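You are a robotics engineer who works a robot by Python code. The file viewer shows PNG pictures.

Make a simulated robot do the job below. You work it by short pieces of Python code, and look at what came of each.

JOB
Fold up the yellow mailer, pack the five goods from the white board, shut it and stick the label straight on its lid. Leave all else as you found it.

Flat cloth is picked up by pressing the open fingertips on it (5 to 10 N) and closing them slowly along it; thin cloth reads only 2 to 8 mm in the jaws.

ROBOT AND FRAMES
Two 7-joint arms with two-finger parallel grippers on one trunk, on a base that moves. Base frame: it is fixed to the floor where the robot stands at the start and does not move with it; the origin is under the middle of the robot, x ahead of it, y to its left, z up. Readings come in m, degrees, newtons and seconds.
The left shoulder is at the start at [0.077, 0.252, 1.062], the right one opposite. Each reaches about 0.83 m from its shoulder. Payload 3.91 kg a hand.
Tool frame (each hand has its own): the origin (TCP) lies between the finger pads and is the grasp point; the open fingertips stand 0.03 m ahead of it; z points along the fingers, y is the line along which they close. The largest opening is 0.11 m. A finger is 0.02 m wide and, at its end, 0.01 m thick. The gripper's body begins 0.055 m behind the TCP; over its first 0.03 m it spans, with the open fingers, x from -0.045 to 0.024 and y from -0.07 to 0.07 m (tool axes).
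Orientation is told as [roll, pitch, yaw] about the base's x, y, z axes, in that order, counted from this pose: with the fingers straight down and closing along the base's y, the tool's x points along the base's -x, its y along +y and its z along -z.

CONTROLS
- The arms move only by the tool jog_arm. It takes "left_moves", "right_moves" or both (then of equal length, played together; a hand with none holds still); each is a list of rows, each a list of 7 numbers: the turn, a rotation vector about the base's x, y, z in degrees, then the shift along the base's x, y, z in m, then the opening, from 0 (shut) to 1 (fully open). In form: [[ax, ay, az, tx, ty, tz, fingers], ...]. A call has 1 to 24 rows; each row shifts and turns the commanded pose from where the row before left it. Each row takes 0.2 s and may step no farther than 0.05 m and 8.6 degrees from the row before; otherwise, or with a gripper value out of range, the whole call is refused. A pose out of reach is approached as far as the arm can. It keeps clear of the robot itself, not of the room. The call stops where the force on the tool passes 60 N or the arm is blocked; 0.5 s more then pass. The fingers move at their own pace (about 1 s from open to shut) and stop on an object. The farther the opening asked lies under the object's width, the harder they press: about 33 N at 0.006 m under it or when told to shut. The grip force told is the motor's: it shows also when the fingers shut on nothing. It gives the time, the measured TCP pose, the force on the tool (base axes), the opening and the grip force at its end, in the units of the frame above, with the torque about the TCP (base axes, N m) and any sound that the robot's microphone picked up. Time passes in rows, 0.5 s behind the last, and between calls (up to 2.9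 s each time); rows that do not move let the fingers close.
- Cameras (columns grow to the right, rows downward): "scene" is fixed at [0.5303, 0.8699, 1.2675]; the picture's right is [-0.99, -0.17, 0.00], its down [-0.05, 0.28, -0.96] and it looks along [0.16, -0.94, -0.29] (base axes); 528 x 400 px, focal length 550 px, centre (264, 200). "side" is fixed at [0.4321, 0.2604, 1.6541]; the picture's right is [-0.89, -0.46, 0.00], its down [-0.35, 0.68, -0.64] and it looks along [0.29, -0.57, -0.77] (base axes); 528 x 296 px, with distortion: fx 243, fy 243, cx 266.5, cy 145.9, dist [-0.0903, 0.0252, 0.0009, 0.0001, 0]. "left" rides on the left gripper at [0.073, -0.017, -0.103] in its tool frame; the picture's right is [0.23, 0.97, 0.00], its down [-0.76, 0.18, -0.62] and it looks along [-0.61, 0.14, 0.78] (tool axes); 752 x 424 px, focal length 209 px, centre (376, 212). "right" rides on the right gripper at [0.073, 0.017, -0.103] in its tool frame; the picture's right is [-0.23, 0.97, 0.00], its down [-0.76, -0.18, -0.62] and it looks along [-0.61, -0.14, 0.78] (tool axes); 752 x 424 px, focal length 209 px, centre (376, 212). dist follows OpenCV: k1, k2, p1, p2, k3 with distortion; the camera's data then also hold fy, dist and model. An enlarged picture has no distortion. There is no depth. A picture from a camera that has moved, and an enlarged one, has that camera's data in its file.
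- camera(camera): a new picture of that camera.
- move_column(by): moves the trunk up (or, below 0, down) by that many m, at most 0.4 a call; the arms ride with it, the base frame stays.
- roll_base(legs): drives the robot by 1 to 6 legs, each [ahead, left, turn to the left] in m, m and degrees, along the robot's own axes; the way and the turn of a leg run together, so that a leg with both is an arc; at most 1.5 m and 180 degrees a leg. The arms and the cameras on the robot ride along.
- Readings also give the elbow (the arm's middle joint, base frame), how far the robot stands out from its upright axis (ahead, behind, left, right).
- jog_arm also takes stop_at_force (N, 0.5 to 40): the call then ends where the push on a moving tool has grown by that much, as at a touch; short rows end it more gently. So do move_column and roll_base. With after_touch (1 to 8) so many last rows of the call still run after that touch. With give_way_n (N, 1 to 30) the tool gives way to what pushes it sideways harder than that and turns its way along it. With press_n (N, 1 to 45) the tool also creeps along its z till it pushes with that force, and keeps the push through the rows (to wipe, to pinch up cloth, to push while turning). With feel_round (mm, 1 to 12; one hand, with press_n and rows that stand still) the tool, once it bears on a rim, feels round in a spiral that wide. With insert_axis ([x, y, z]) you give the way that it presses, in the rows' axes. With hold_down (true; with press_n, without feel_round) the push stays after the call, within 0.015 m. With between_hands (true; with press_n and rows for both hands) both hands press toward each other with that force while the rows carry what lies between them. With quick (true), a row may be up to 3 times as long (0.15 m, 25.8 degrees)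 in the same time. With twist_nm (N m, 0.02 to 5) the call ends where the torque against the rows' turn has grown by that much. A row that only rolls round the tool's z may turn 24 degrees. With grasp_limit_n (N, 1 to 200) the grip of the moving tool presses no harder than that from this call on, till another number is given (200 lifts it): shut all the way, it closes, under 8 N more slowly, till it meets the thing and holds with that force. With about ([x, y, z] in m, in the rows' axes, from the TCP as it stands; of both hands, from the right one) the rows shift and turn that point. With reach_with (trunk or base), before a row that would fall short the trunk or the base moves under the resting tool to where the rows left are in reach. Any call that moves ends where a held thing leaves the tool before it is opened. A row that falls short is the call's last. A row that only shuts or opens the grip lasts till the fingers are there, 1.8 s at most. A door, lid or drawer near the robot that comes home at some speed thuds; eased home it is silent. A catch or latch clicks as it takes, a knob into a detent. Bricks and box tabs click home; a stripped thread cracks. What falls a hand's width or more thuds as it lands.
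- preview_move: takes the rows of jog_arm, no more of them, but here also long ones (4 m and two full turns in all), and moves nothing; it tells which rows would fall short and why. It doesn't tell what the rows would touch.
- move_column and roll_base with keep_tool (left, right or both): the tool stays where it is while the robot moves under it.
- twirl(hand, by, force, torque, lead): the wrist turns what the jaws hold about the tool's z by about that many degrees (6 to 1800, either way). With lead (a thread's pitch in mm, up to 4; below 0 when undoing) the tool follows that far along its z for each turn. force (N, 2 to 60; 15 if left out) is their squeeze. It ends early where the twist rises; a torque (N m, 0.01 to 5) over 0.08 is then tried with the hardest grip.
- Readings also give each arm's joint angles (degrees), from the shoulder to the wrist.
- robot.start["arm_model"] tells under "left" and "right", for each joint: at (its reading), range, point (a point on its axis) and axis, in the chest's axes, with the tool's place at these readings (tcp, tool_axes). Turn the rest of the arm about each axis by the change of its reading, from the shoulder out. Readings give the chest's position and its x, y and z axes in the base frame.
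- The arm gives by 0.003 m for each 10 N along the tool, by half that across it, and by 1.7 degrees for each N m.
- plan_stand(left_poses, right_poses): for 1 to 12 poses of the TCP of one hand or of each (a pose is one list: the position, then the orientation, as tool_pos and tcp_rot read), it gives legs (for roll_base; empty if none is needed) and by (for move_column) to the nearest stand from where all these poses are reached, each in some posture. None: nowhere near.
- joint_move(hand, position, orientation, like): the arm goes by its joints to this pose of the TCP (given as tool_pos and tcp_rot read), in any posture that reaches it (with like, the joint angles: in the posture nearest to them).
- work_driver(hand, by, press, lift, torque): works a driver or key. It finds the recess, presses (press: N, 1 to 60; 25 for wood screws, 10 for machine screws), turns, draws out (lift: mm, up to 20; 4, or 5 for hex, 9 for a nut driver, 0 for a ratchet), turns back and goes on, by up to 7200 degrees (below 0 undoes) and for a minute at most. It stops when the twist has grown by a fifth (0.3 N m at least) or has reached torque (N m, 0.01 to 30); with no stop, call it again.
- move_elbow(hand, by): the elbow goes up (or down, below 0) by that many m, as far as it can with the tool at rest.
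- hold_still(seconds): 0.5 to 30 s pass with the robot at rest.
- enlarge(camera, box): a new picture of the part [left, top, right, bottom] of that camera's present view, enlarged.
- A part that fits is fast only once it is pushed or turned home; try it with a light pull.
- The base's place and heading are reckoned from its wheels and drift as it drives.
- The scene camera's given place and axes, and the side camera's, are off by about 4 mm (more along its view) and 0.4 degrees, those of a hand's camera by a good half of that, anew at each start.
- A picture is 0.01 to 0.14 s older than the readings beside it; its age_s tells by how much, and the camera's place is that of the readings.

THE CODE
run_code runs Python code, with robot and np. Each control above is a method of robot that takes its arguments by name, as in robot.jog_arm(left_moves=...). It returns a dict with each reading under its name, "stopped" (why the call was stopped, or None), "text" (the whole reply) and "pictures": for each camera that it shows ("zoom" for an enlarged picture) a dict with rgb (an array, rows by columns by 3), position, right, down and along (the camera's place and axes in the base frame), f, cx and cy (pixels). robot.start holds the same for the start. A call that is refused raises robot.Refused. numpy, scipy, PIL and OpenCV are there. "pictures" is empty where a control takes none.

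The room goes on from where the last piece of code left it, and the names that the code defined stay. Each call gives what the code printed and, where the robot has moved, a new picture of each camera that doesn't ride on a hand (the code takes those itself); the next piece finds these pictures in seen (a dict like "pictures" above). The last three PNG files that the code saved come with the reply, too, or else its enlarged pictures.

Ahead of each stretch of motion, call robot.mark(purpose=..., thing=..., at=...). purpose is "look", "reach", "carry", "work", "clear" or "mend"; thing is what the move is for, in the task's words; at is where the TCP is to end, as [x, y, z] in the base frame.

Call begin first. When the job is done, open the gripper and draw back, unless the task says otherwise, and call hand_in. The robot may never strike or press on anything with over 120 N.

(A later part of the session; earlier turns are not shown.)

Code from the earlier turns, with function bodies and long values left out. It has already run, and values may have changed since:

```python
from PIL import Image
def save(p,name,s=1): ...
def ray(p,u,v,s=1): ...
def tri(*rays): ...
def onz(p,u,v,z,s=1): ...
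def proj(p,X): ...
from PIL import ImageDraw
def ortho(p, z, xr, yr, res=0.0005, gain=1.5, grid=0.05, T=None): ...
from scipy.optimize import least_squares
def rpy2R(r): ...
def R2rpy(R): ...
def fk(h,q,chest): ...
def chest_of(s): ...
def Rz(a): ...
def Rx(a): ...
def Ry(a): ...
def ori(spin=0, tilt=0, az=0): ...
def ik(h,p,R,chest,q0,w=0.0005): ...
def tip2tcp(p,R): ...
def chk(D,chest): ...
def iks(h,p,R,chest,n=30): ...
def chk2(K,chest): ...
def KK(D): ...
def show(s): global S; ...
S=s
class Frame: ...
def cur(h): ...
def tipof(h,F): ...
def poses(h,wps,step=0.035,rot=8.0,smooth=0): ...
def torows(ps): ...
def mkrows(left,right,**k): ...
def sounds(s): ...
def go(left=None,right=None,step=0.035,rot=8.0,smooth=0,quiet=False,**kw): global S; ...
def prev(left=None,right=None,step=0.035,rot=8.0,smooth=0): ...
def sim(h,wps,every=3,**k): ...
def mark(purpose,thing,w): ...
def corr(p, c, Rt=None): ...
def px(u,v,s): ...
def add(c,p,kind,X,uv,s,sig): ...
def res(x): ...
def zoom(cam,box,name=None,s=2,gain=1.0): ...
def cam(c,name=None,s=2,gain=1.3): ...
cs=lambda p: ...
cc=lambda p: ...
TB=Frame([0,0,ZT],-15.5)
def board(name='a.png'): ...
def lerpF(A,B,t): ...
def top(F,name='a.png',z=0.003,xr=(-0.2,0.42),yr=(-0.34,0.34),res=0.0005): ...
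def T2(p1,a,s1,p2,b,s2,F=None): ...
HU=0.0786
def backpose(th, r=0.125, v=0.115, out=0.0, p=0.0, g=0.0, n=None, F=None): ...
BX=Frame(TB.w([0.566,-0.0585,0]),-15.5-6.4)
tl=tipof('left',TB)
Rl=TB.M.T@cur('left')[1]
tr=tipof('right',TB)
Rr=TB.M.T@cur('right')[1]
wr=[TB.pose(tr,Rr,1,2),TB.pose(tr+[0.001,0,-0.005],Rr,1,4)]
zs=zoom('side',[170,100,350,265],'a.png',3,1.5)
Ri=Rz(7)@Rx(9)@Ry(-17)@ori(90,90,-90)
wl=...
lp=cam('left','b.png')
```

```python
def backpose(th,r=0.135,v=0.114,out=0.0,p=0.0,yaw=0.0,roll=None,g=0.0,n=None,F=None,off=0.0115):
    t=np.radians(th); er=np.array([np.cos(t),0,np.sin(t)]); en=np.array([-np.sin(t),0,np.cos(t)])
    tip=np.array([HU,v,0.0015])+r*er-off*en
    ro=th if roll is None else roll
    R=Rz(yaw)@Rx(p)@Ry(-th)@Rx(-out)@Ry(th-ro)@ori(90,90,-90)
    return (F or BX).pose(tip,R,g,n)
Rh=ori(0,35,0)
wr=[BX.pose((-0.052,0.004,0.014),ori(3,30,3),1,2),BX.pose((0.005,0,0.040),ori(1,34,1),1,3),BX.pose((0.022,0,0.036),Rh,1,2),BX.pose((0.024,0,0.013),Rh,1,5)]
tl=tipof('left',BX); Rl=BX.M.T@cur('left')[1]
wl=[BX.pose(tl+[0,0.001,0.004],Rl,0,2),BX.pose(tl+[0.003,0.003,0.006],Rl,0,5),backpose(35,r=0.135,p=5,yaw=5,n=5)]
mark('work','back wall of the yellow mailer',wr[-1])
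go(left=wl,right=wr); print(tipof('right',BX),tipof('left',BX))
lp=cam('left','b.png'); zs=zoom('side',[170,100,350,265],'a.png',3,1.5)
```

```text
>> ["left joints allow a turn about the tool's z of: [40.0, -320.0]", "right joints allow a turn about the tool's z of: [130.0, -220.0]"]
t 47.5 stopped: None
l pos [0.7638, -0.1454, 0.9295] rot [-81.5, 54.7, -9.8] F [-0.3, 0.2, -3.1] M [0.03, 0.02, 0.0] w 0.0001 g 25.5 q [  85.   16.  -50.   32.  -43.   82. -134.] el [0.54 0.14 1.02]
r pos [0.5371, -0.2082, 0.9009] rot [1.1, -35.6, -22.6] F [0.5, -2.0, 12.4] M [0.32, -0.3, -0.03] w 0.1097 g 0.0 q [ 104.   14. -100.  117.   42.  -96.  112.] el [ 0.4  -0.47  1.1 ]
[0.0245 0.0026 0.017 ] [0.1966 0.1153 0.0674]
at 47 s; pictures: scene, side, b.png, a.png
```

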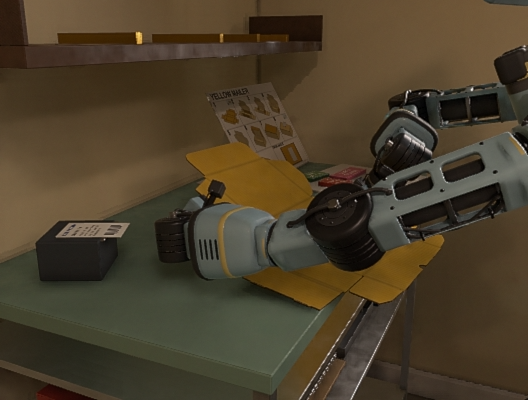

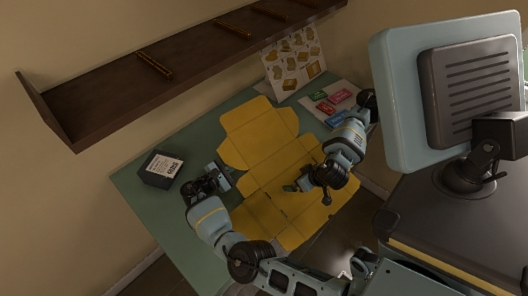

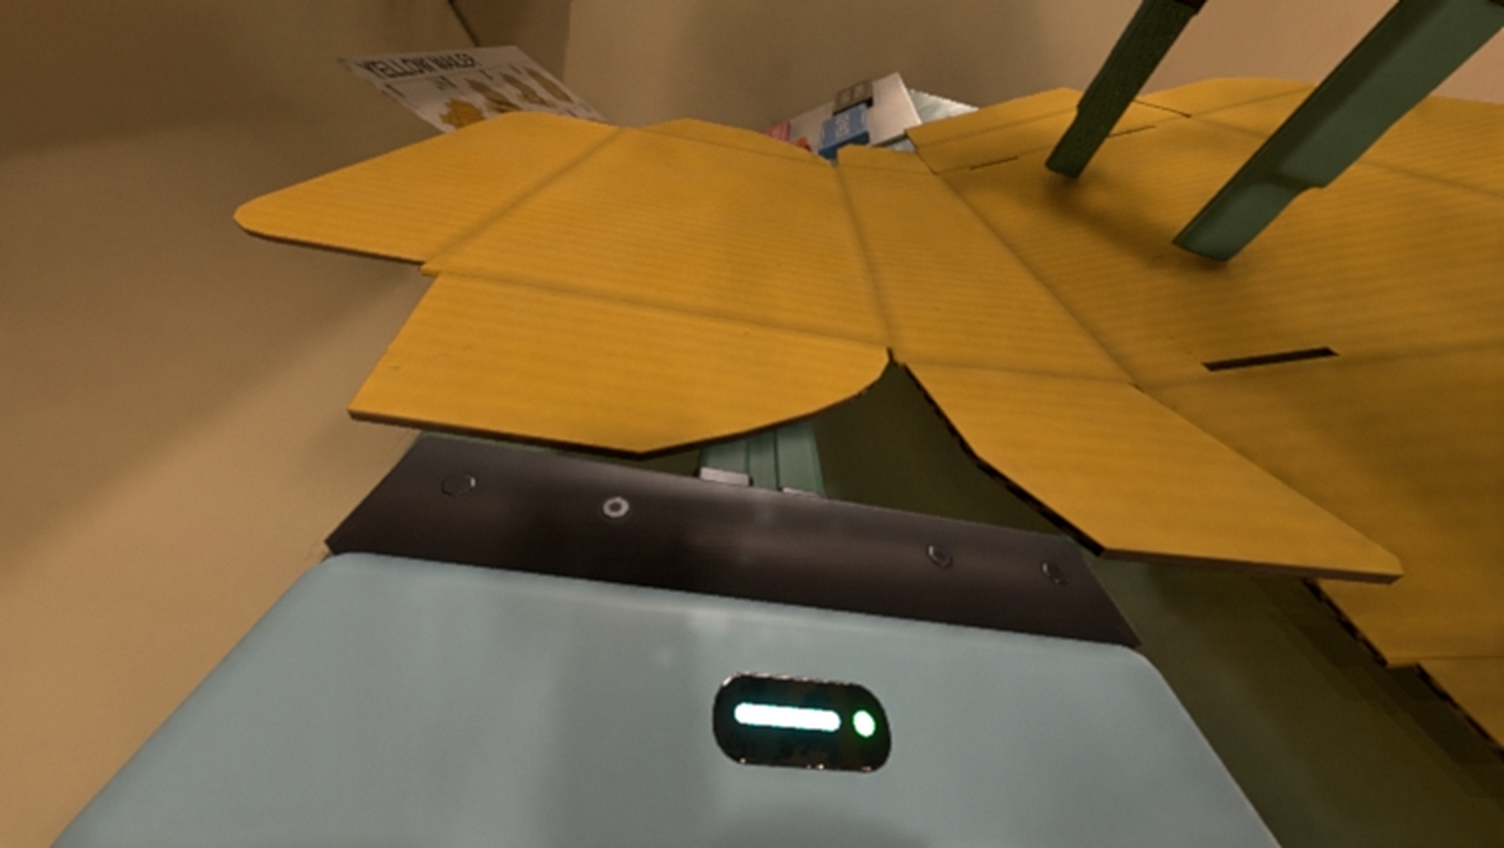

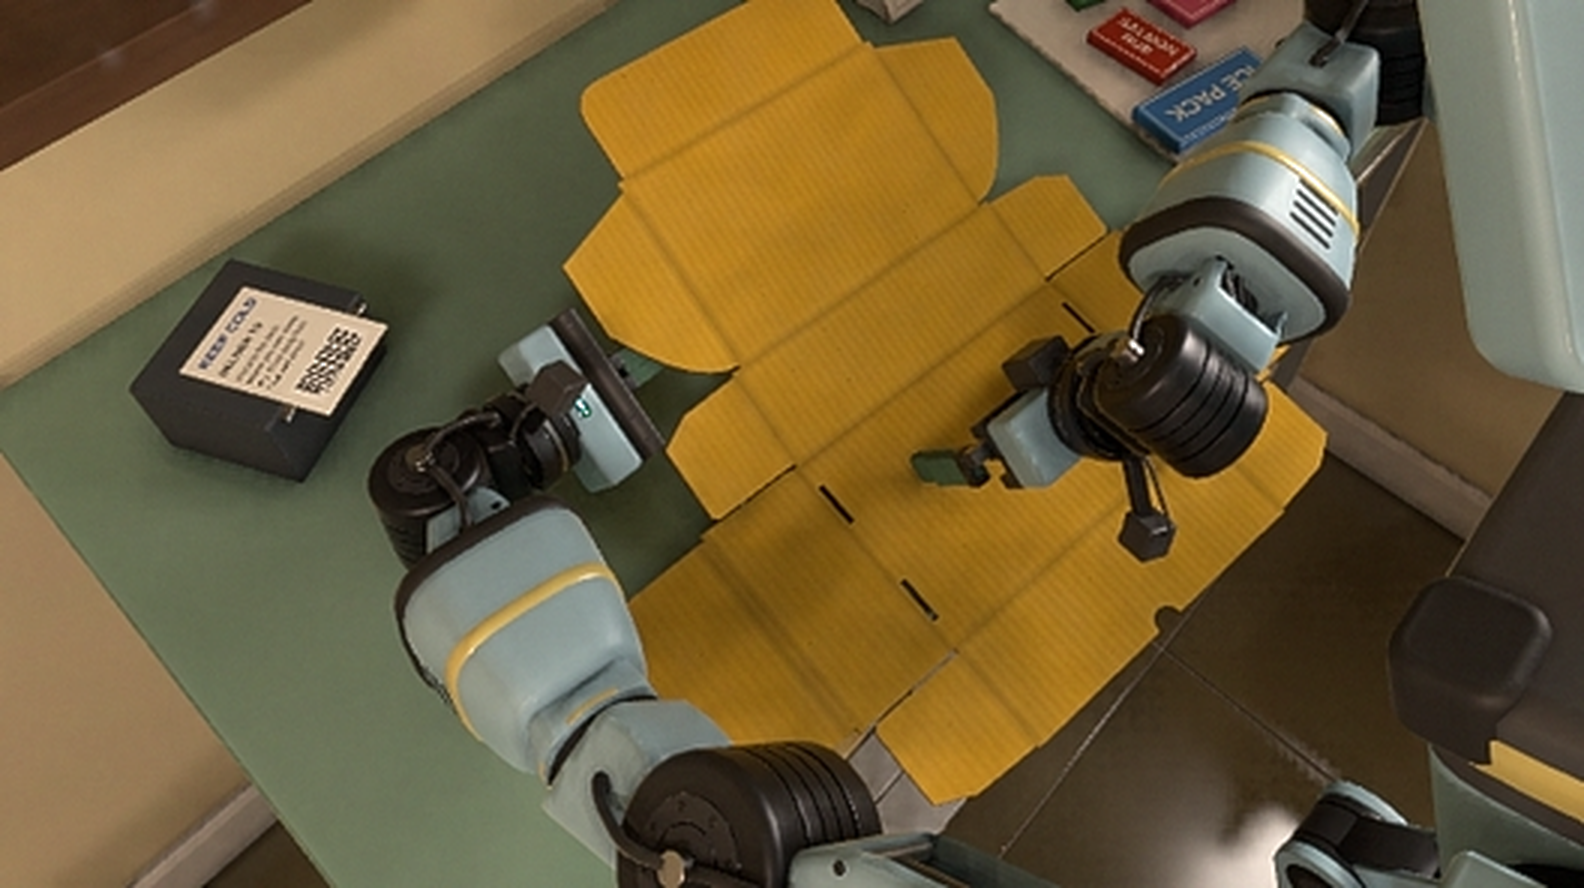

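```python
tr=tipof('right',BX); Rr=BX.M.T@cur('right')[1]
wr=[BX.pose(tr+[0.0005,0,-0.012],Rr,1,4)]
wl=[backpose(38,r=0.138,p=4,yaw=4,n=4)]
mark('work','back wall of the yellow mailer',backpose(95))
go(left=wl,right=wr); print(tipof('right',BX))
wl=[backpose(th,r=0.138,p=max(0,(50-th)*0.33),yaw=max(0,(60-th)*0.18),out=max(0,(th-55)*0.25),roll=min(th,50+(th-50)*0.35),off=0.0115+max(0,th-55)*0.00006,n=1) for th in range(43,96,5)]
prev(left=wl)
go(left=wl); print(tipof('right',BX),tipof('left',BX))
lp=cam('left','b.png'); zs=zoom('side',[170,70,370,265],'a.png',3,1.5)
```

```text
>> ["left joints allow a turn about the tool's z of: [40.0, -320.0]", "right joints allow a turn about the tool's z of: [130.0, -210.0]"]
t 48.7 stopped: None
l pos [0.7604, -0.1465, 0.9399] rot [-83.5, 51.9, -12.8] F [0.5, 0.1, -2.3] M [0.02, -0.06, -0.03] w 0.0001 g 25.9 q [  85.   16.  -50.   32.  -43.   83. -136.] el [0.54 0.14 1.02]
r pos [0.5376, -0.2097, 0.8945] rot [0.1, -35.9, -22.1] F [-0.8, -1.8, 20.6] M [-0.17, -0.15, -0.04] w 0.1097 g 0.1 q [ 103.   13. -101.  115.   41.  -96.  111.] el [ 0.4  -0.47  1.09]
[0.0256 0.001  0.0107]
rows 11 every row is in reach
  >> ["left joints allow a turn about the tool's z of: [30.0, -360.0]"]
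t 51.4 stopped: None
l pos [0.667, -0.1079, 1.0019] rot [-89.3, 24.6, -31.3] F [1.9, -0.1, -1.7] M [0.0, -0.06, 0.05] w 0.0001 g 25.2 q [  76.   30.  -45.   68.  -40.   84. -149.] el [0.51 0.22 0.99]
r pos [0.5376, -0.2097, 0.8945] rot [0.1, -35.9, -22.1] F [-0.8, -1.0, 20.8] M [-0.07, -0.17, -0.04] w 0.1097 g 0.0 q [ 103.   13. -101.  116.   41.  -96.  111.] el [ 0.4  -0.47  1.09]
[0.0256 0.001  0.0107] [0.0851 0.1141 0.1421]
at 51 s; pictures: scene, side, b.png, a.png
```

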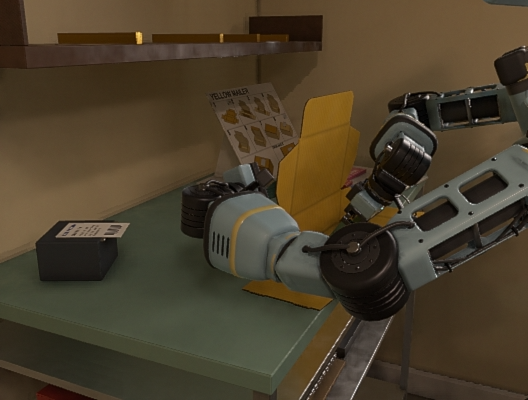

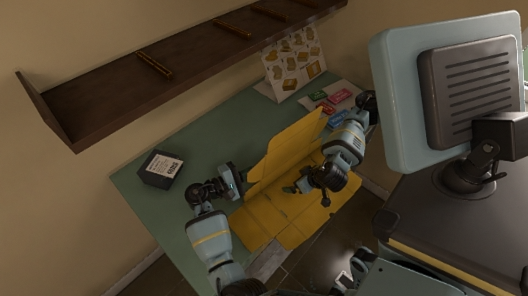

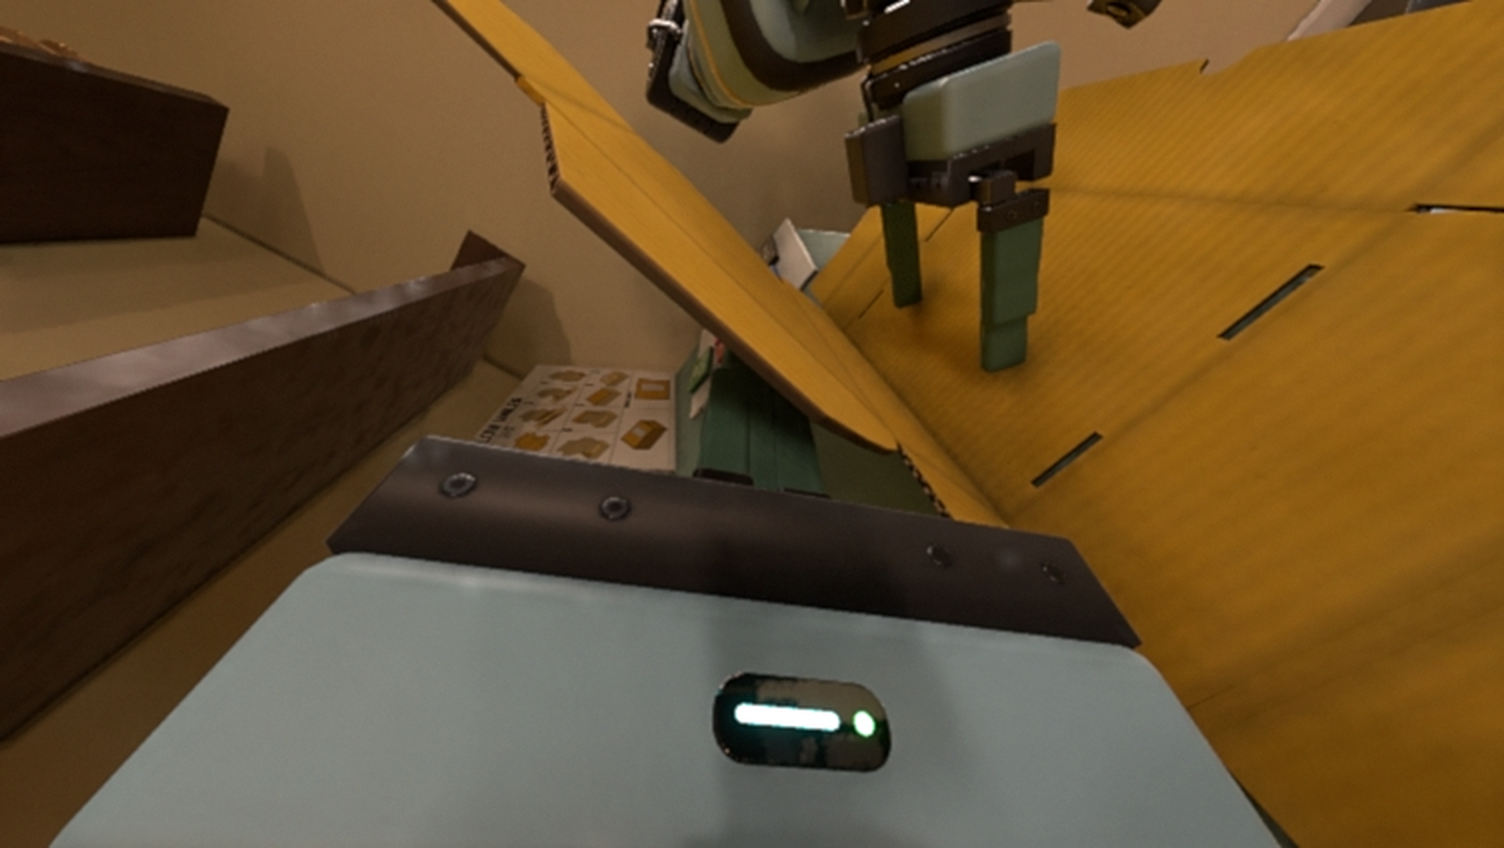

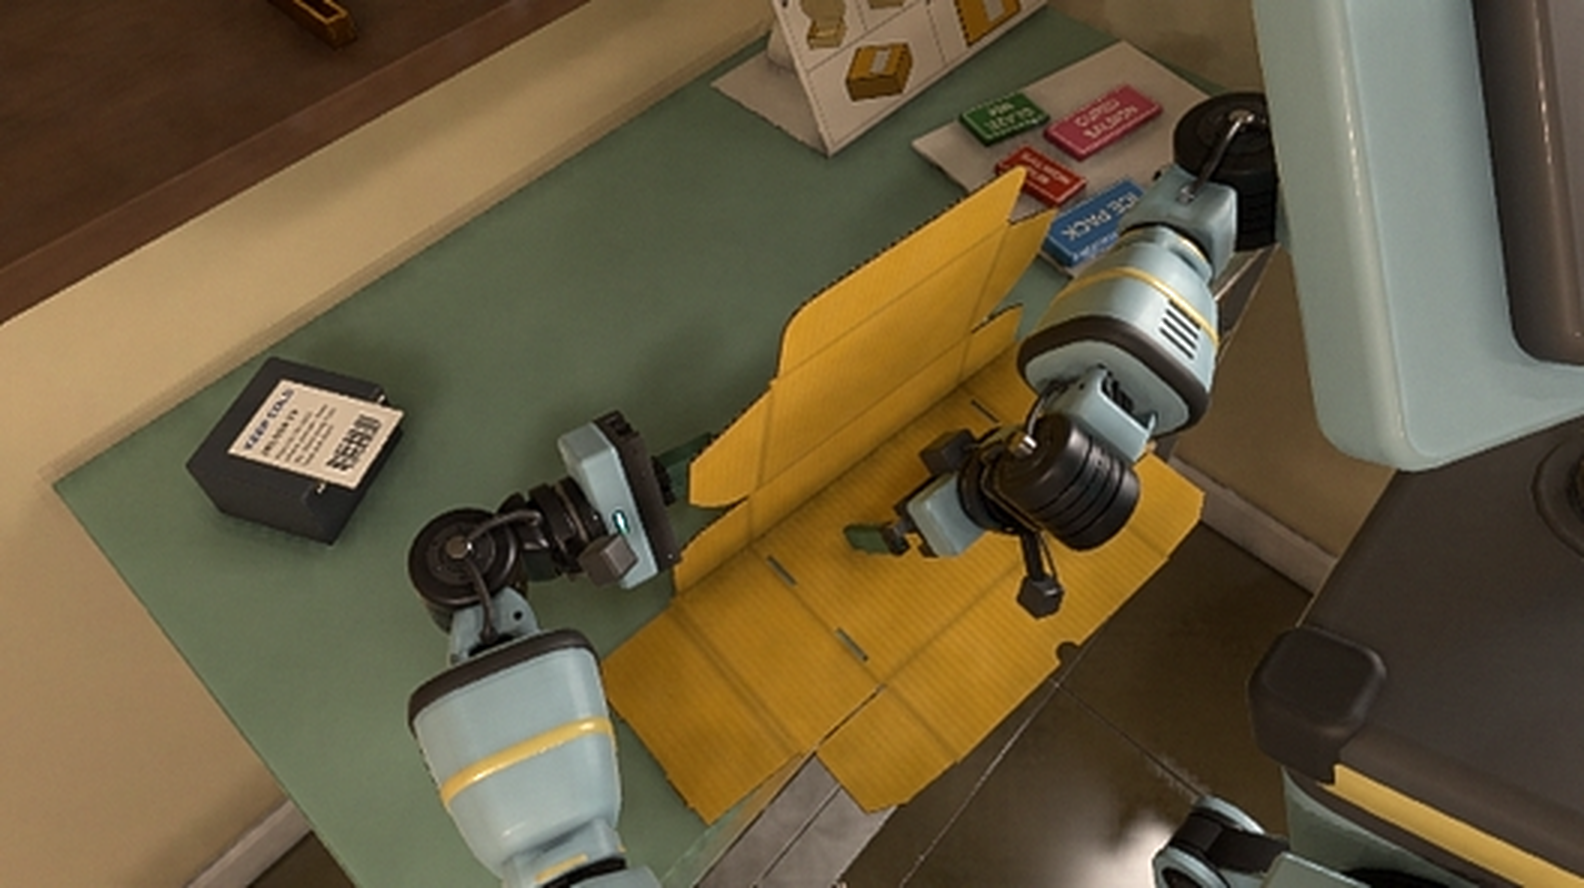

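```python
SV=0.1278; EV=0.1248; H=0.078; LD=0.1535; LV=0.117; STR=0.0067; IW=0.0755
def Tr(p,R=np.eye(3)):
    M=np.eye(4); M[:3,:3]=R; M[:3,3]=p; return M
A0=dict(f=0,b=0,lid=0,flap=0,wL=0,wR=0,efL=0,efR=0,ebL=0,ebR=0,oL=0,oR=0,iL=0,iR=0)
def model(F,A):
    A={**A0,**A}; W=Tr(F.o+[0,0,0.0015],F.M); P={}
    def poly(M,pts): return np.array([(M@np.r_[p,0,1])[:3] for p in pts])
    P['base']=poly(W,[(HU,SV),(HU,-SV),(-HU,-SV),(-HU,SV)])
    for n,sg in (('f',-1),('b',1)):
        M=W@Tr([sg*HU,0,0],Ry(-sg*A[n])); P[n]=poly(M,[(0,EV),(sg*H,EV),(sg*H,-EV),(0,-EV)])
        for s,sv in (('L',1),('R',-1)):
            E=M@Tr([0,sv*EV,0],Rx(sv*A['e'+n+s]))
            P['e'+n+s]=poly(E,[(sg*a,sv*b) for a,b in [(0.003,0),(0.004,0.071),(0.008,0.0747),(0.060,0.0747),(0.0725,0.049),(0.076,0)]])
        if n=='b':
            L=M@Tr([H,0,0],Ry(-A['lid'])); P['lid']=poly(L,[(0,LV),(LD,LV),(LD,-LV),(0,-LV)])
            Fl=L@Tr([LD,0,0],Ry(-A['flap'])); P['flap']=poly(Fl,[(0,.112),(.052,.112),(.066,.106),(.0725,.092),(.0725,-.092),(.066,-.106),(.052,-.112),(0,-.112)])
            for s,sv in (('L',1),('R',-1)):
                E=L@Tr([0,sv*LV,0],Rx(sv*A['w'+s]))
                P['w'+s]=poly(E,[(a,sv*b) for a,b in [(0.002,0),(0.009,0.021),(0.022,0.038),(0.04,0.053),(0.068,0.069),(0.123,0.069),(0.147,0)]])
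    for s,sv in (('L',1),('R',-1)):
        M=W@Tr([0,sv*SV,0],Rx(sv*A['o'+s])); P['o'+s]=poly(M,[(.080,0),(.080,sv*.0786),(-.080,sv*.0786),(-.080,0)])
        I=M@Tr([0,sv*.0786,0],Rx(sv*A['i'+s]/2))@Tr([0,sv*STR,0],Rx(sv*A['i'+s]/2))
        P['i'+s]=poly(I,[(.076,0),(.0732,sv*IW),(-.0732,sv*IW),(-.076,0)])
        for k,su in (('b',1),('f',-1)): P['s'+k+s]=poly(Tr([0,0,0.0015])@W,[(su*.025,sv*.119),(su*.058,sv*.119),(su*.058,sv*.1238),(su*.025,sv*.1238)])
    return P
def overlay(p,F,A,name,s=3,gain=1.5,only=None):
    im=Image.fromarray(np.clip(p['rgb'].astype(float)*gain,0,255).astype(np.uint8)); im=im.resize((int(im.width*s),int(im.height*s)),Image.LANCZOS); d=ImageDraw.Draw(im)
    for k,X in model(F,A).items():
        if only and k not in only: continue
        if np.min((X-p['position'])@p['along'])<0.01: continue
        uv=(proj(p,np.r_[X,X[:1]])+0.5)*s-0.5; d.line([tuple(a) for a in uv],fill=(0,255,255),width=1)
    im.save(name)
def fit(F,A,free,obs,pose=True):
    # obs: (picture, scale, panel, vertex, pixel)
    A={**A0,**A}
    def un(x):
        F2=Frame(F.o+[x[0],x[1],0],F.yaw+x[2]) if pose else F
        return F2,{**A,**dict(zip(free,x[3:]))}
    def r(x):
        F2,A2=un(x); P=model(F2,A2)
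        return np.r_[np.concatenate([(proj(p,P[k][i])-px(*uv,s))/p['f']*np.linalg.norm(P[k][i]-p['position'])*1000 for p,s,k,i,uv in obs]),x[:2]*30,x[2]*0.05,(x[3:]-np.array([A[k] for k in free]))*0.01]
    s_=least_squares(r,np.r_[0,0,0,[A[k] for k in free]]); F2,A2=un(s_.x)
    print('res mm',np.round(s_.fun[:2*len(obs)],1)); print('pose',TB.l(F2.o),round(F2.yaw+15.5,2),{k:round(float(A2[k]),1) for k in free})
    return F2,A2
AN=dict(b=93)
overlay(zs,BX,AN,'a.png'); zc=zoom('scene',[200,80,440,320]); overlay(zc,BX,AN,'b.png',2.5); overlay(lp,BX,AN,'c.png',2)
```

```text
at 51 s; pictures: a.png, b.png, c.png
```

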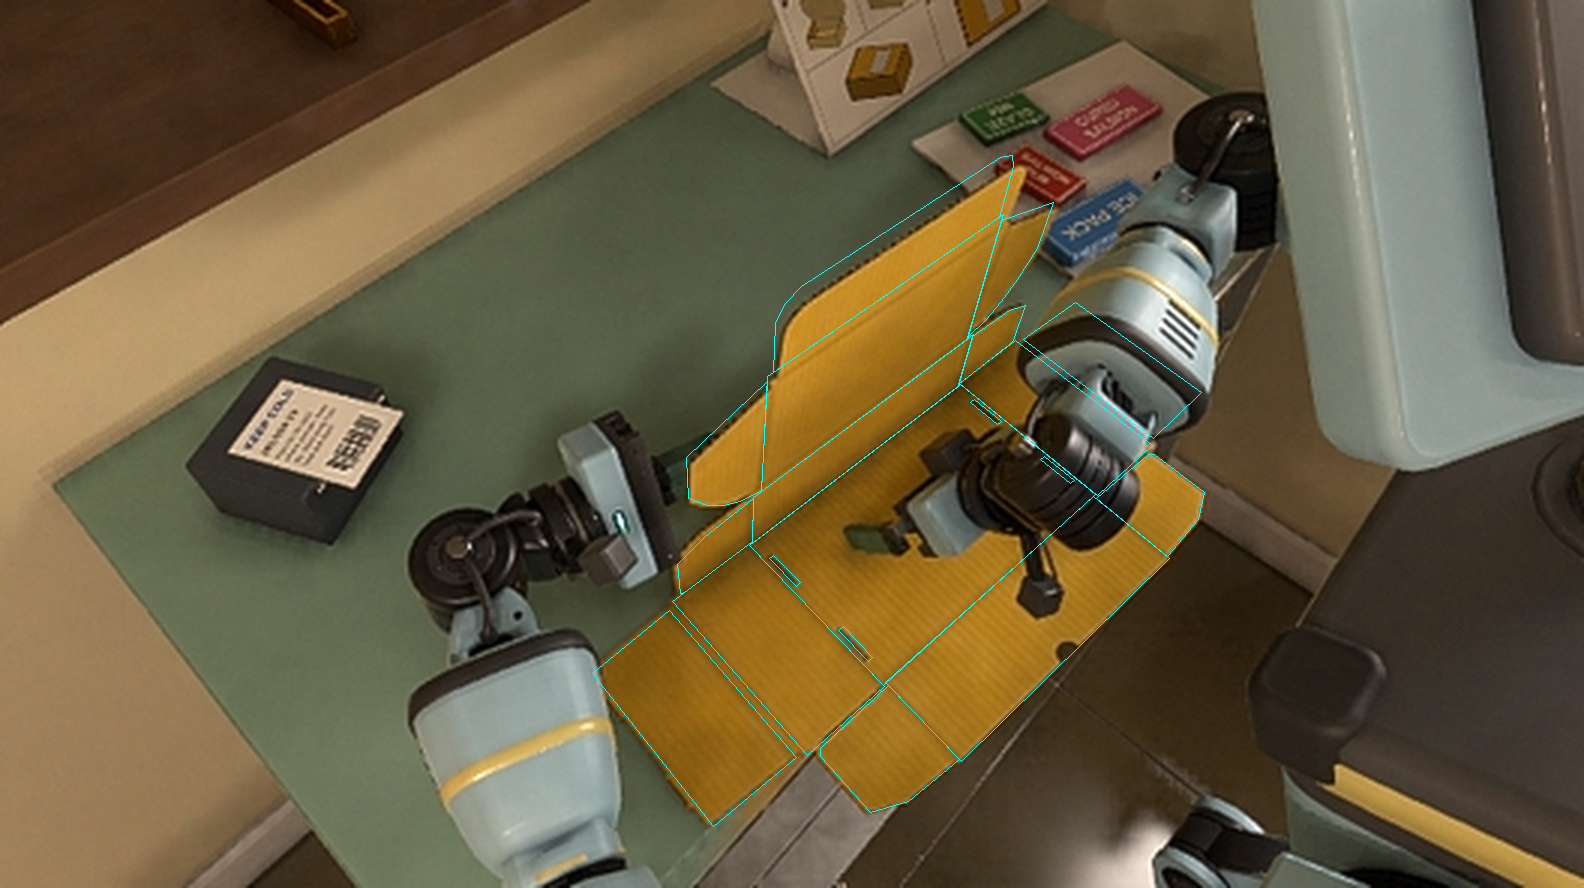

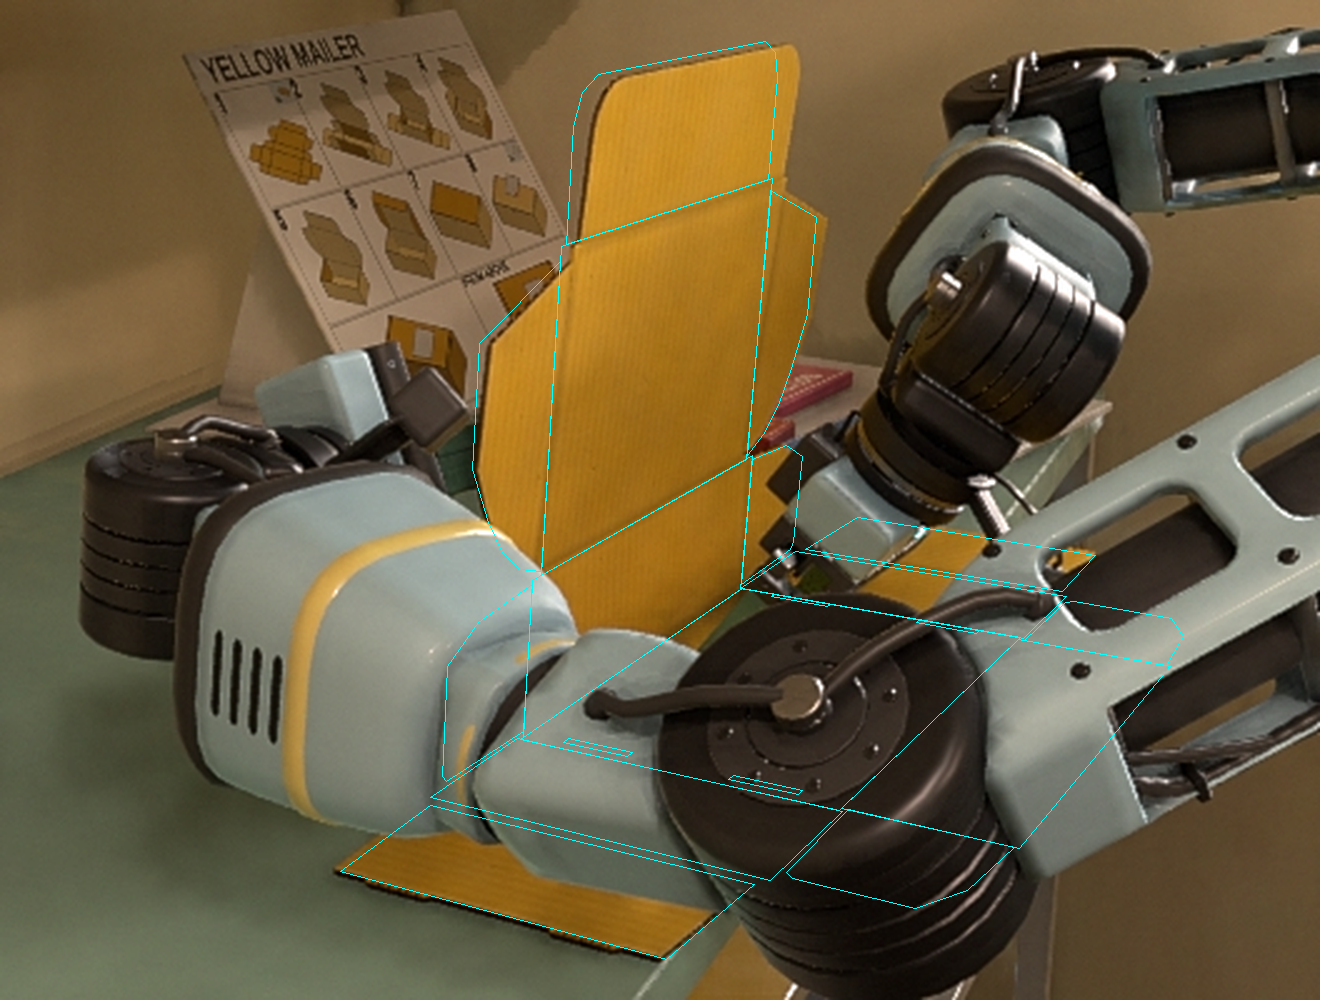

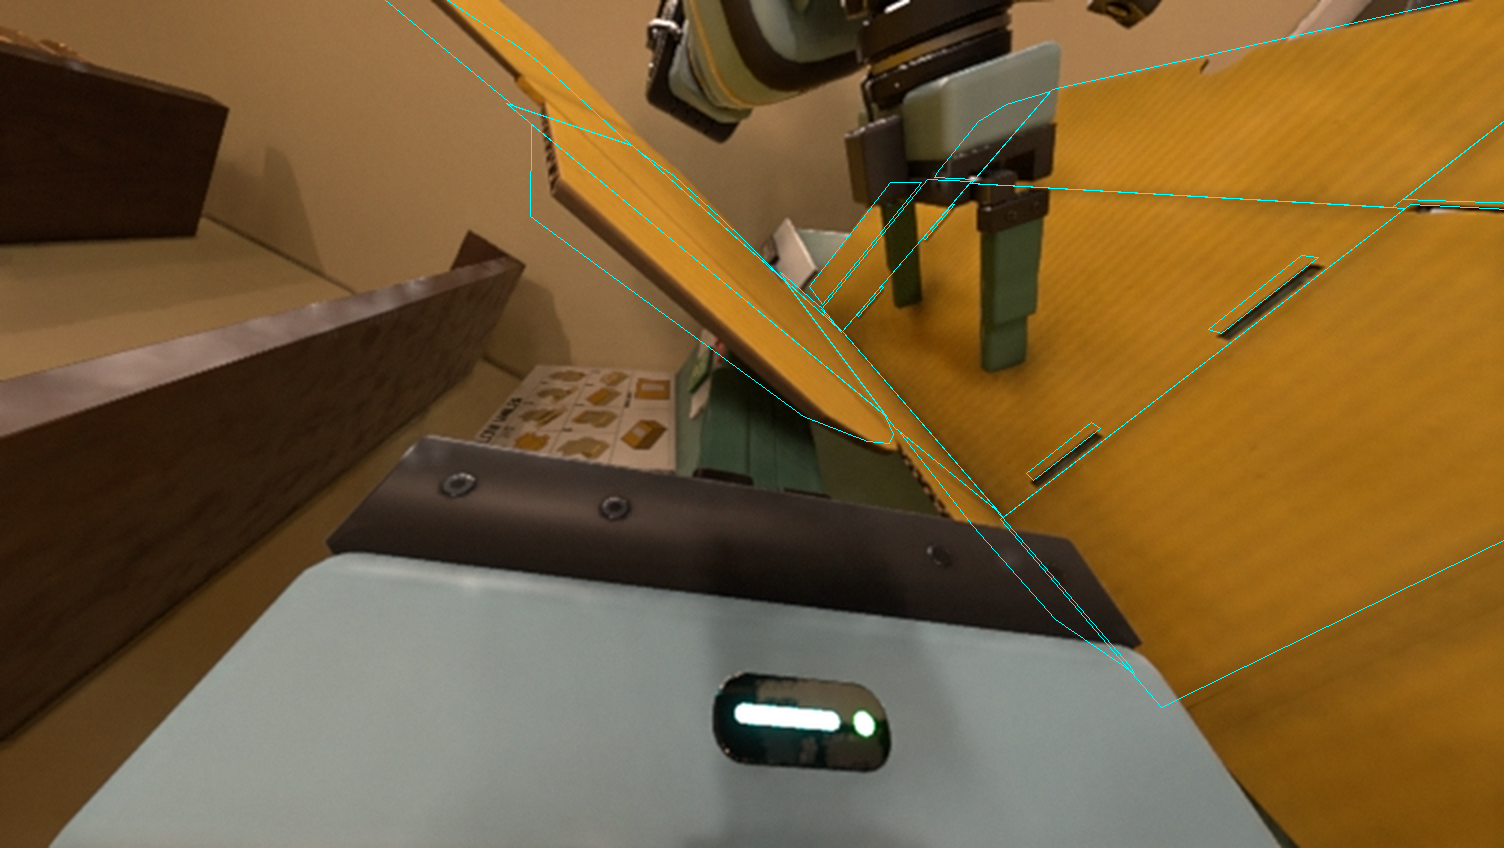

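```python
BX=Frame(BX.w([0,0.0012,0]),BX.yaw)
p,R,pts=fk('right',S['right_joint angles'],chest_of(S)); wr_,el_=BX.l(pts[5]),BX.l(pts[3]); d=(el_-wr_)/np.linalg.norm(el_-wr_)
for s_,rad in ((0,0.05),(0.09,0.068),(0.14,0.068)):
    c=wr_+d*s_; dist=np.hypot(c[0]-HU,c[2]); print(c,'max lid angle',np.degrees(np.arctan2(c[2],c[0]-HU)-np.arcsin(rad/dist)))
def bp(th,n=1,**k): return backpose(th,r=0.138,out=min(12,max(0,(th-55)*0.25)),roll=min(th,50+(th-50)*0.35),off=0.0115+max(0,th-55)*0.00006,n=n,**k)
wl=[bp(th) for th in (98,103,106,108)]+[bp(108,2)]
mark('work','back wall of the yellow mailer',wl[-1])
go(left=wl); zc1=zoom('scene',[200,80,440,320])
wl=[bp(th) for th in (104,98,92,87,84)]
go(left=wl); zc=zoom('scene',[200,80,440,320])
overlay(zc1,BX,dict(b=108,lid=2),'a.png',2); overlay(zc,BX,dict(b=90,lid=0),'b.png',2); lp=cam('left'); overlay(lp,BX,dict(b=90),'c.png',2)
```

```text
[-0.1042  0.0007  0.1875] max lid angle 123.26846572714567
[-0.0803 -0.085   0.2007] max lid angle 112.95403861430265
[-0.0669 -0.1327  0.208 ] max lid angle 109.43857769888872
  >> ["left joints allow a turn about the tool's z of: [30.0, -360.0]"]
t 52.7 stopped: None
l pos [0.6351, -0.0941, 0.9978] rot [-86.1, 20.4, -31.6] F [1.7, -1.1, -0.2] M [0.03, 0.01, 0.05] w 0.0001 g 25.3 q [  72.   35.  -44.   78.  -42.   81. -151.] el [0.5  0.25 0.98]
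r pos [0.5376, -0.2097, 0.8945] rot [0.1, -36.0, -22.1] F [-1.0, -1.0, 20.3] M [-0.15, -0.14, -0.02] w 0.1097 g 0.1 q [ 103.   13. -101.  116.   41.  -96.  111.] el [ 0.4  -0.47  1.09]
  >> ["left joints allow a turn about the tool's z of: [30.0, -360.0]"]
t 54.7 stopped: None
l pos [0.6869, -0.1133, 0.9968] rot [-91.1, 27.9, -29.8] F [2.0, 0.0, 1.2] M [-0.01, 0.05, -0.01] w 0.0001 g 25.5 q [  77.   27.  -45.   62.  -40.   84. -148.] el [0.51 0.21 0.99]
r pos [0.5376, -0.2097, 0.8945] rot [0.1, -36.0, -22.1] F [1.0, -1.2, 20.0] M [-0.14, -0.18, -0.08] w 0.1097 g 0.1 q [ 103.   13. -101.  116.   41.  -96.  111.] el [ 0.4  -0.47  1.09]
at 55 s; pictures: scene, side, a.png, b.png, c.png
```

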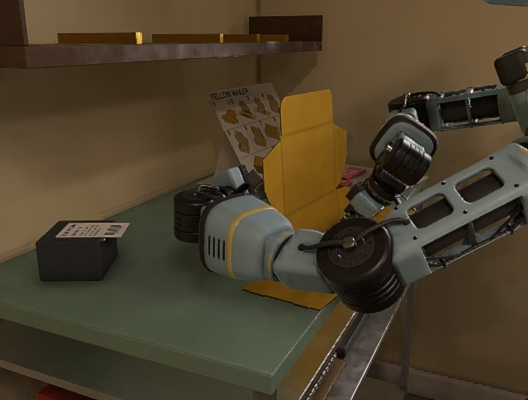

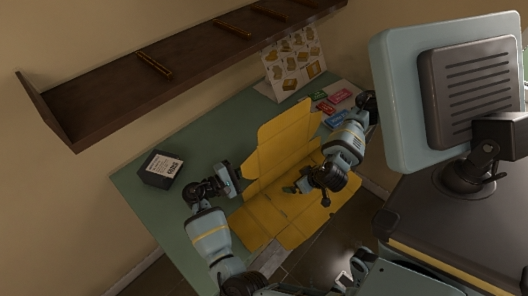

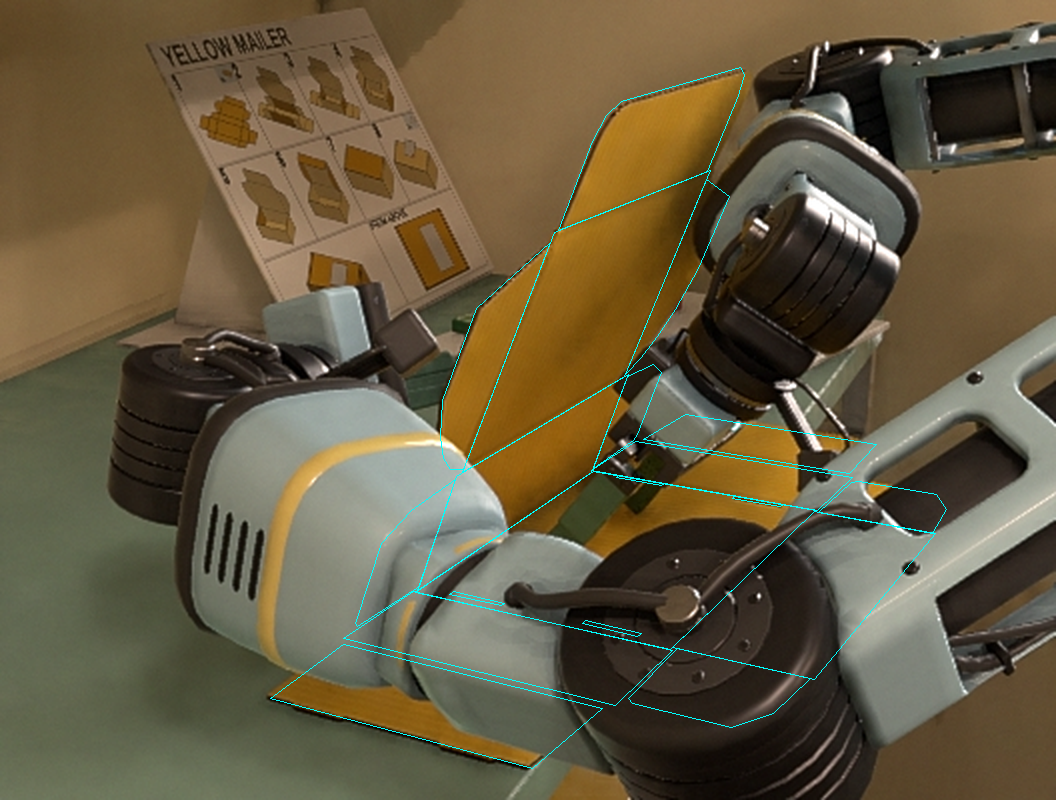

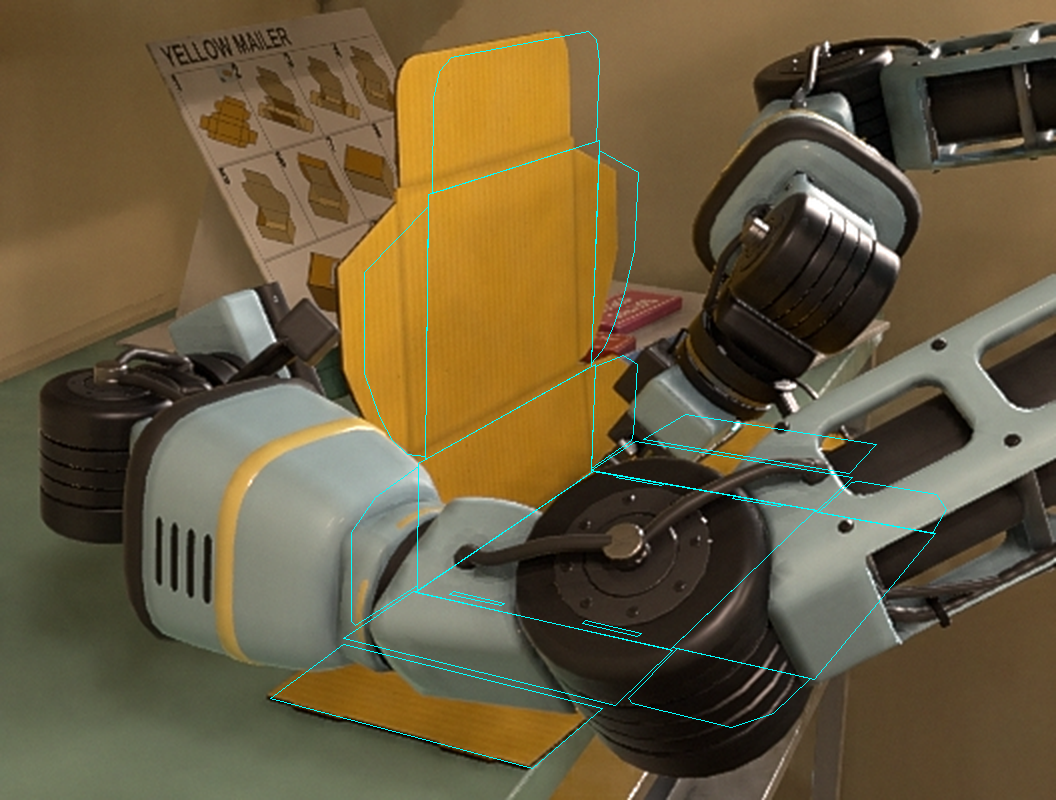

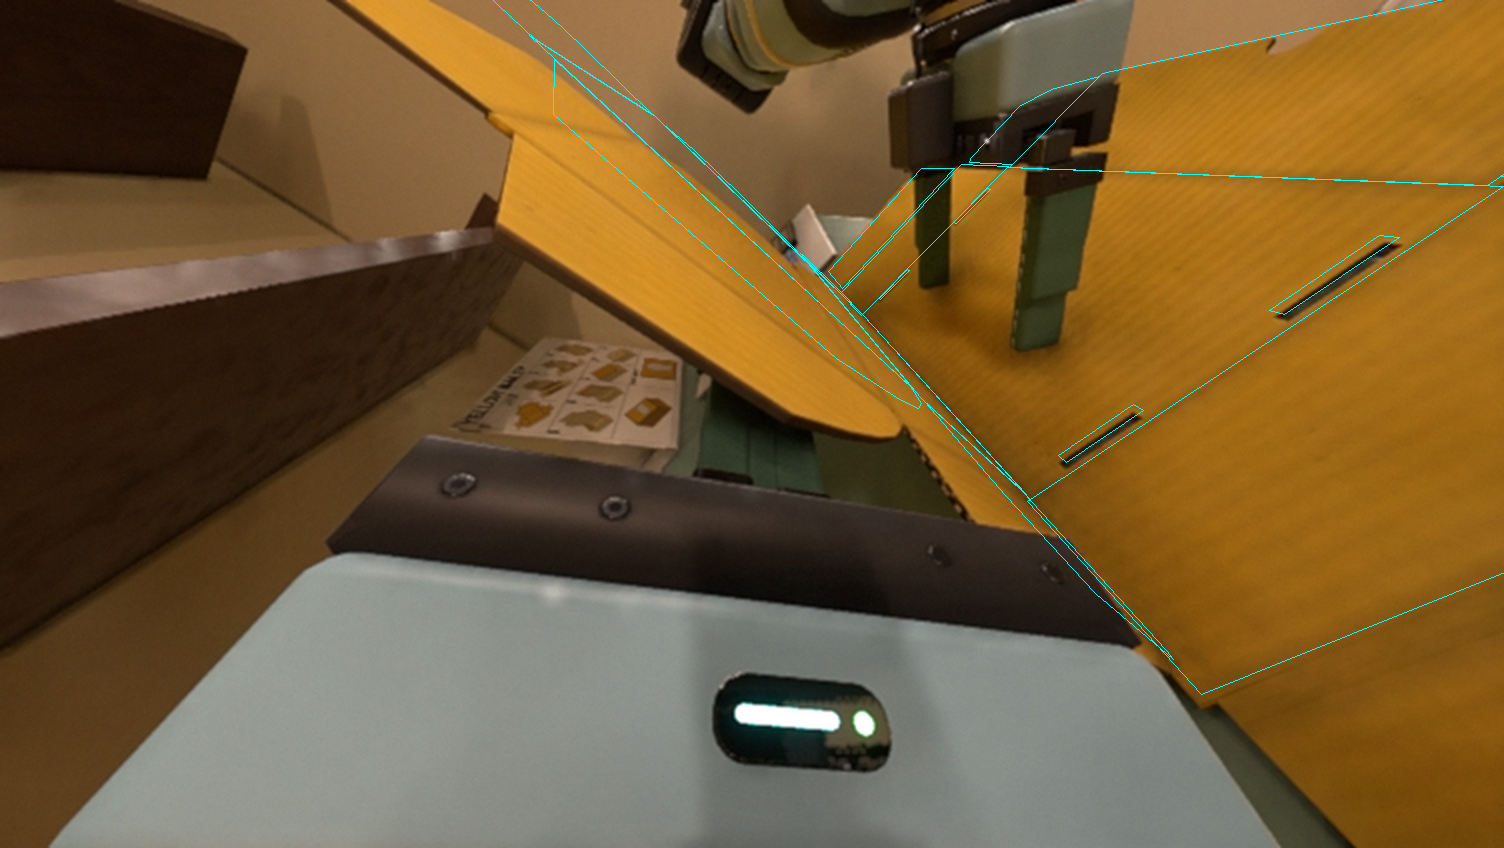

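```python
def Fm(t=1.0):
    s=robot.hold_still(seconds=t); global S; S=s
    return BX.M.T@np.array(s['left_contact_force']),BX.M.T@np.array(s['right_contact_force'])
print(Fm())
wl=[bp(th,yaw=max(0,(62-th)*0.18)) for th in (79,73,67,62)]
go(left=wl,quiet=True); print(Fm())
zc=zoom('scene',[200,80,440,320]); overlay(zc,BX,dict(b=62,lid=0),'b.png',2); lp=cam('left'); overlay(lp,BX,dict(b=62),'c.png',2)
```

```text
(array([ 1.5955,  0.8569, -0.2   ]), array([-0.926, -1.45 , 19.2  ]))
  >> ["left joints allow a turn about the tool's z of: [30.0, -340.0]"]
(array([ 0.3548, -1.1507,  0.3   ]), array([-0.0163, -1.2999, 20.    ]))
at 58 s; pictures: scene, side, b.png, c.png
```

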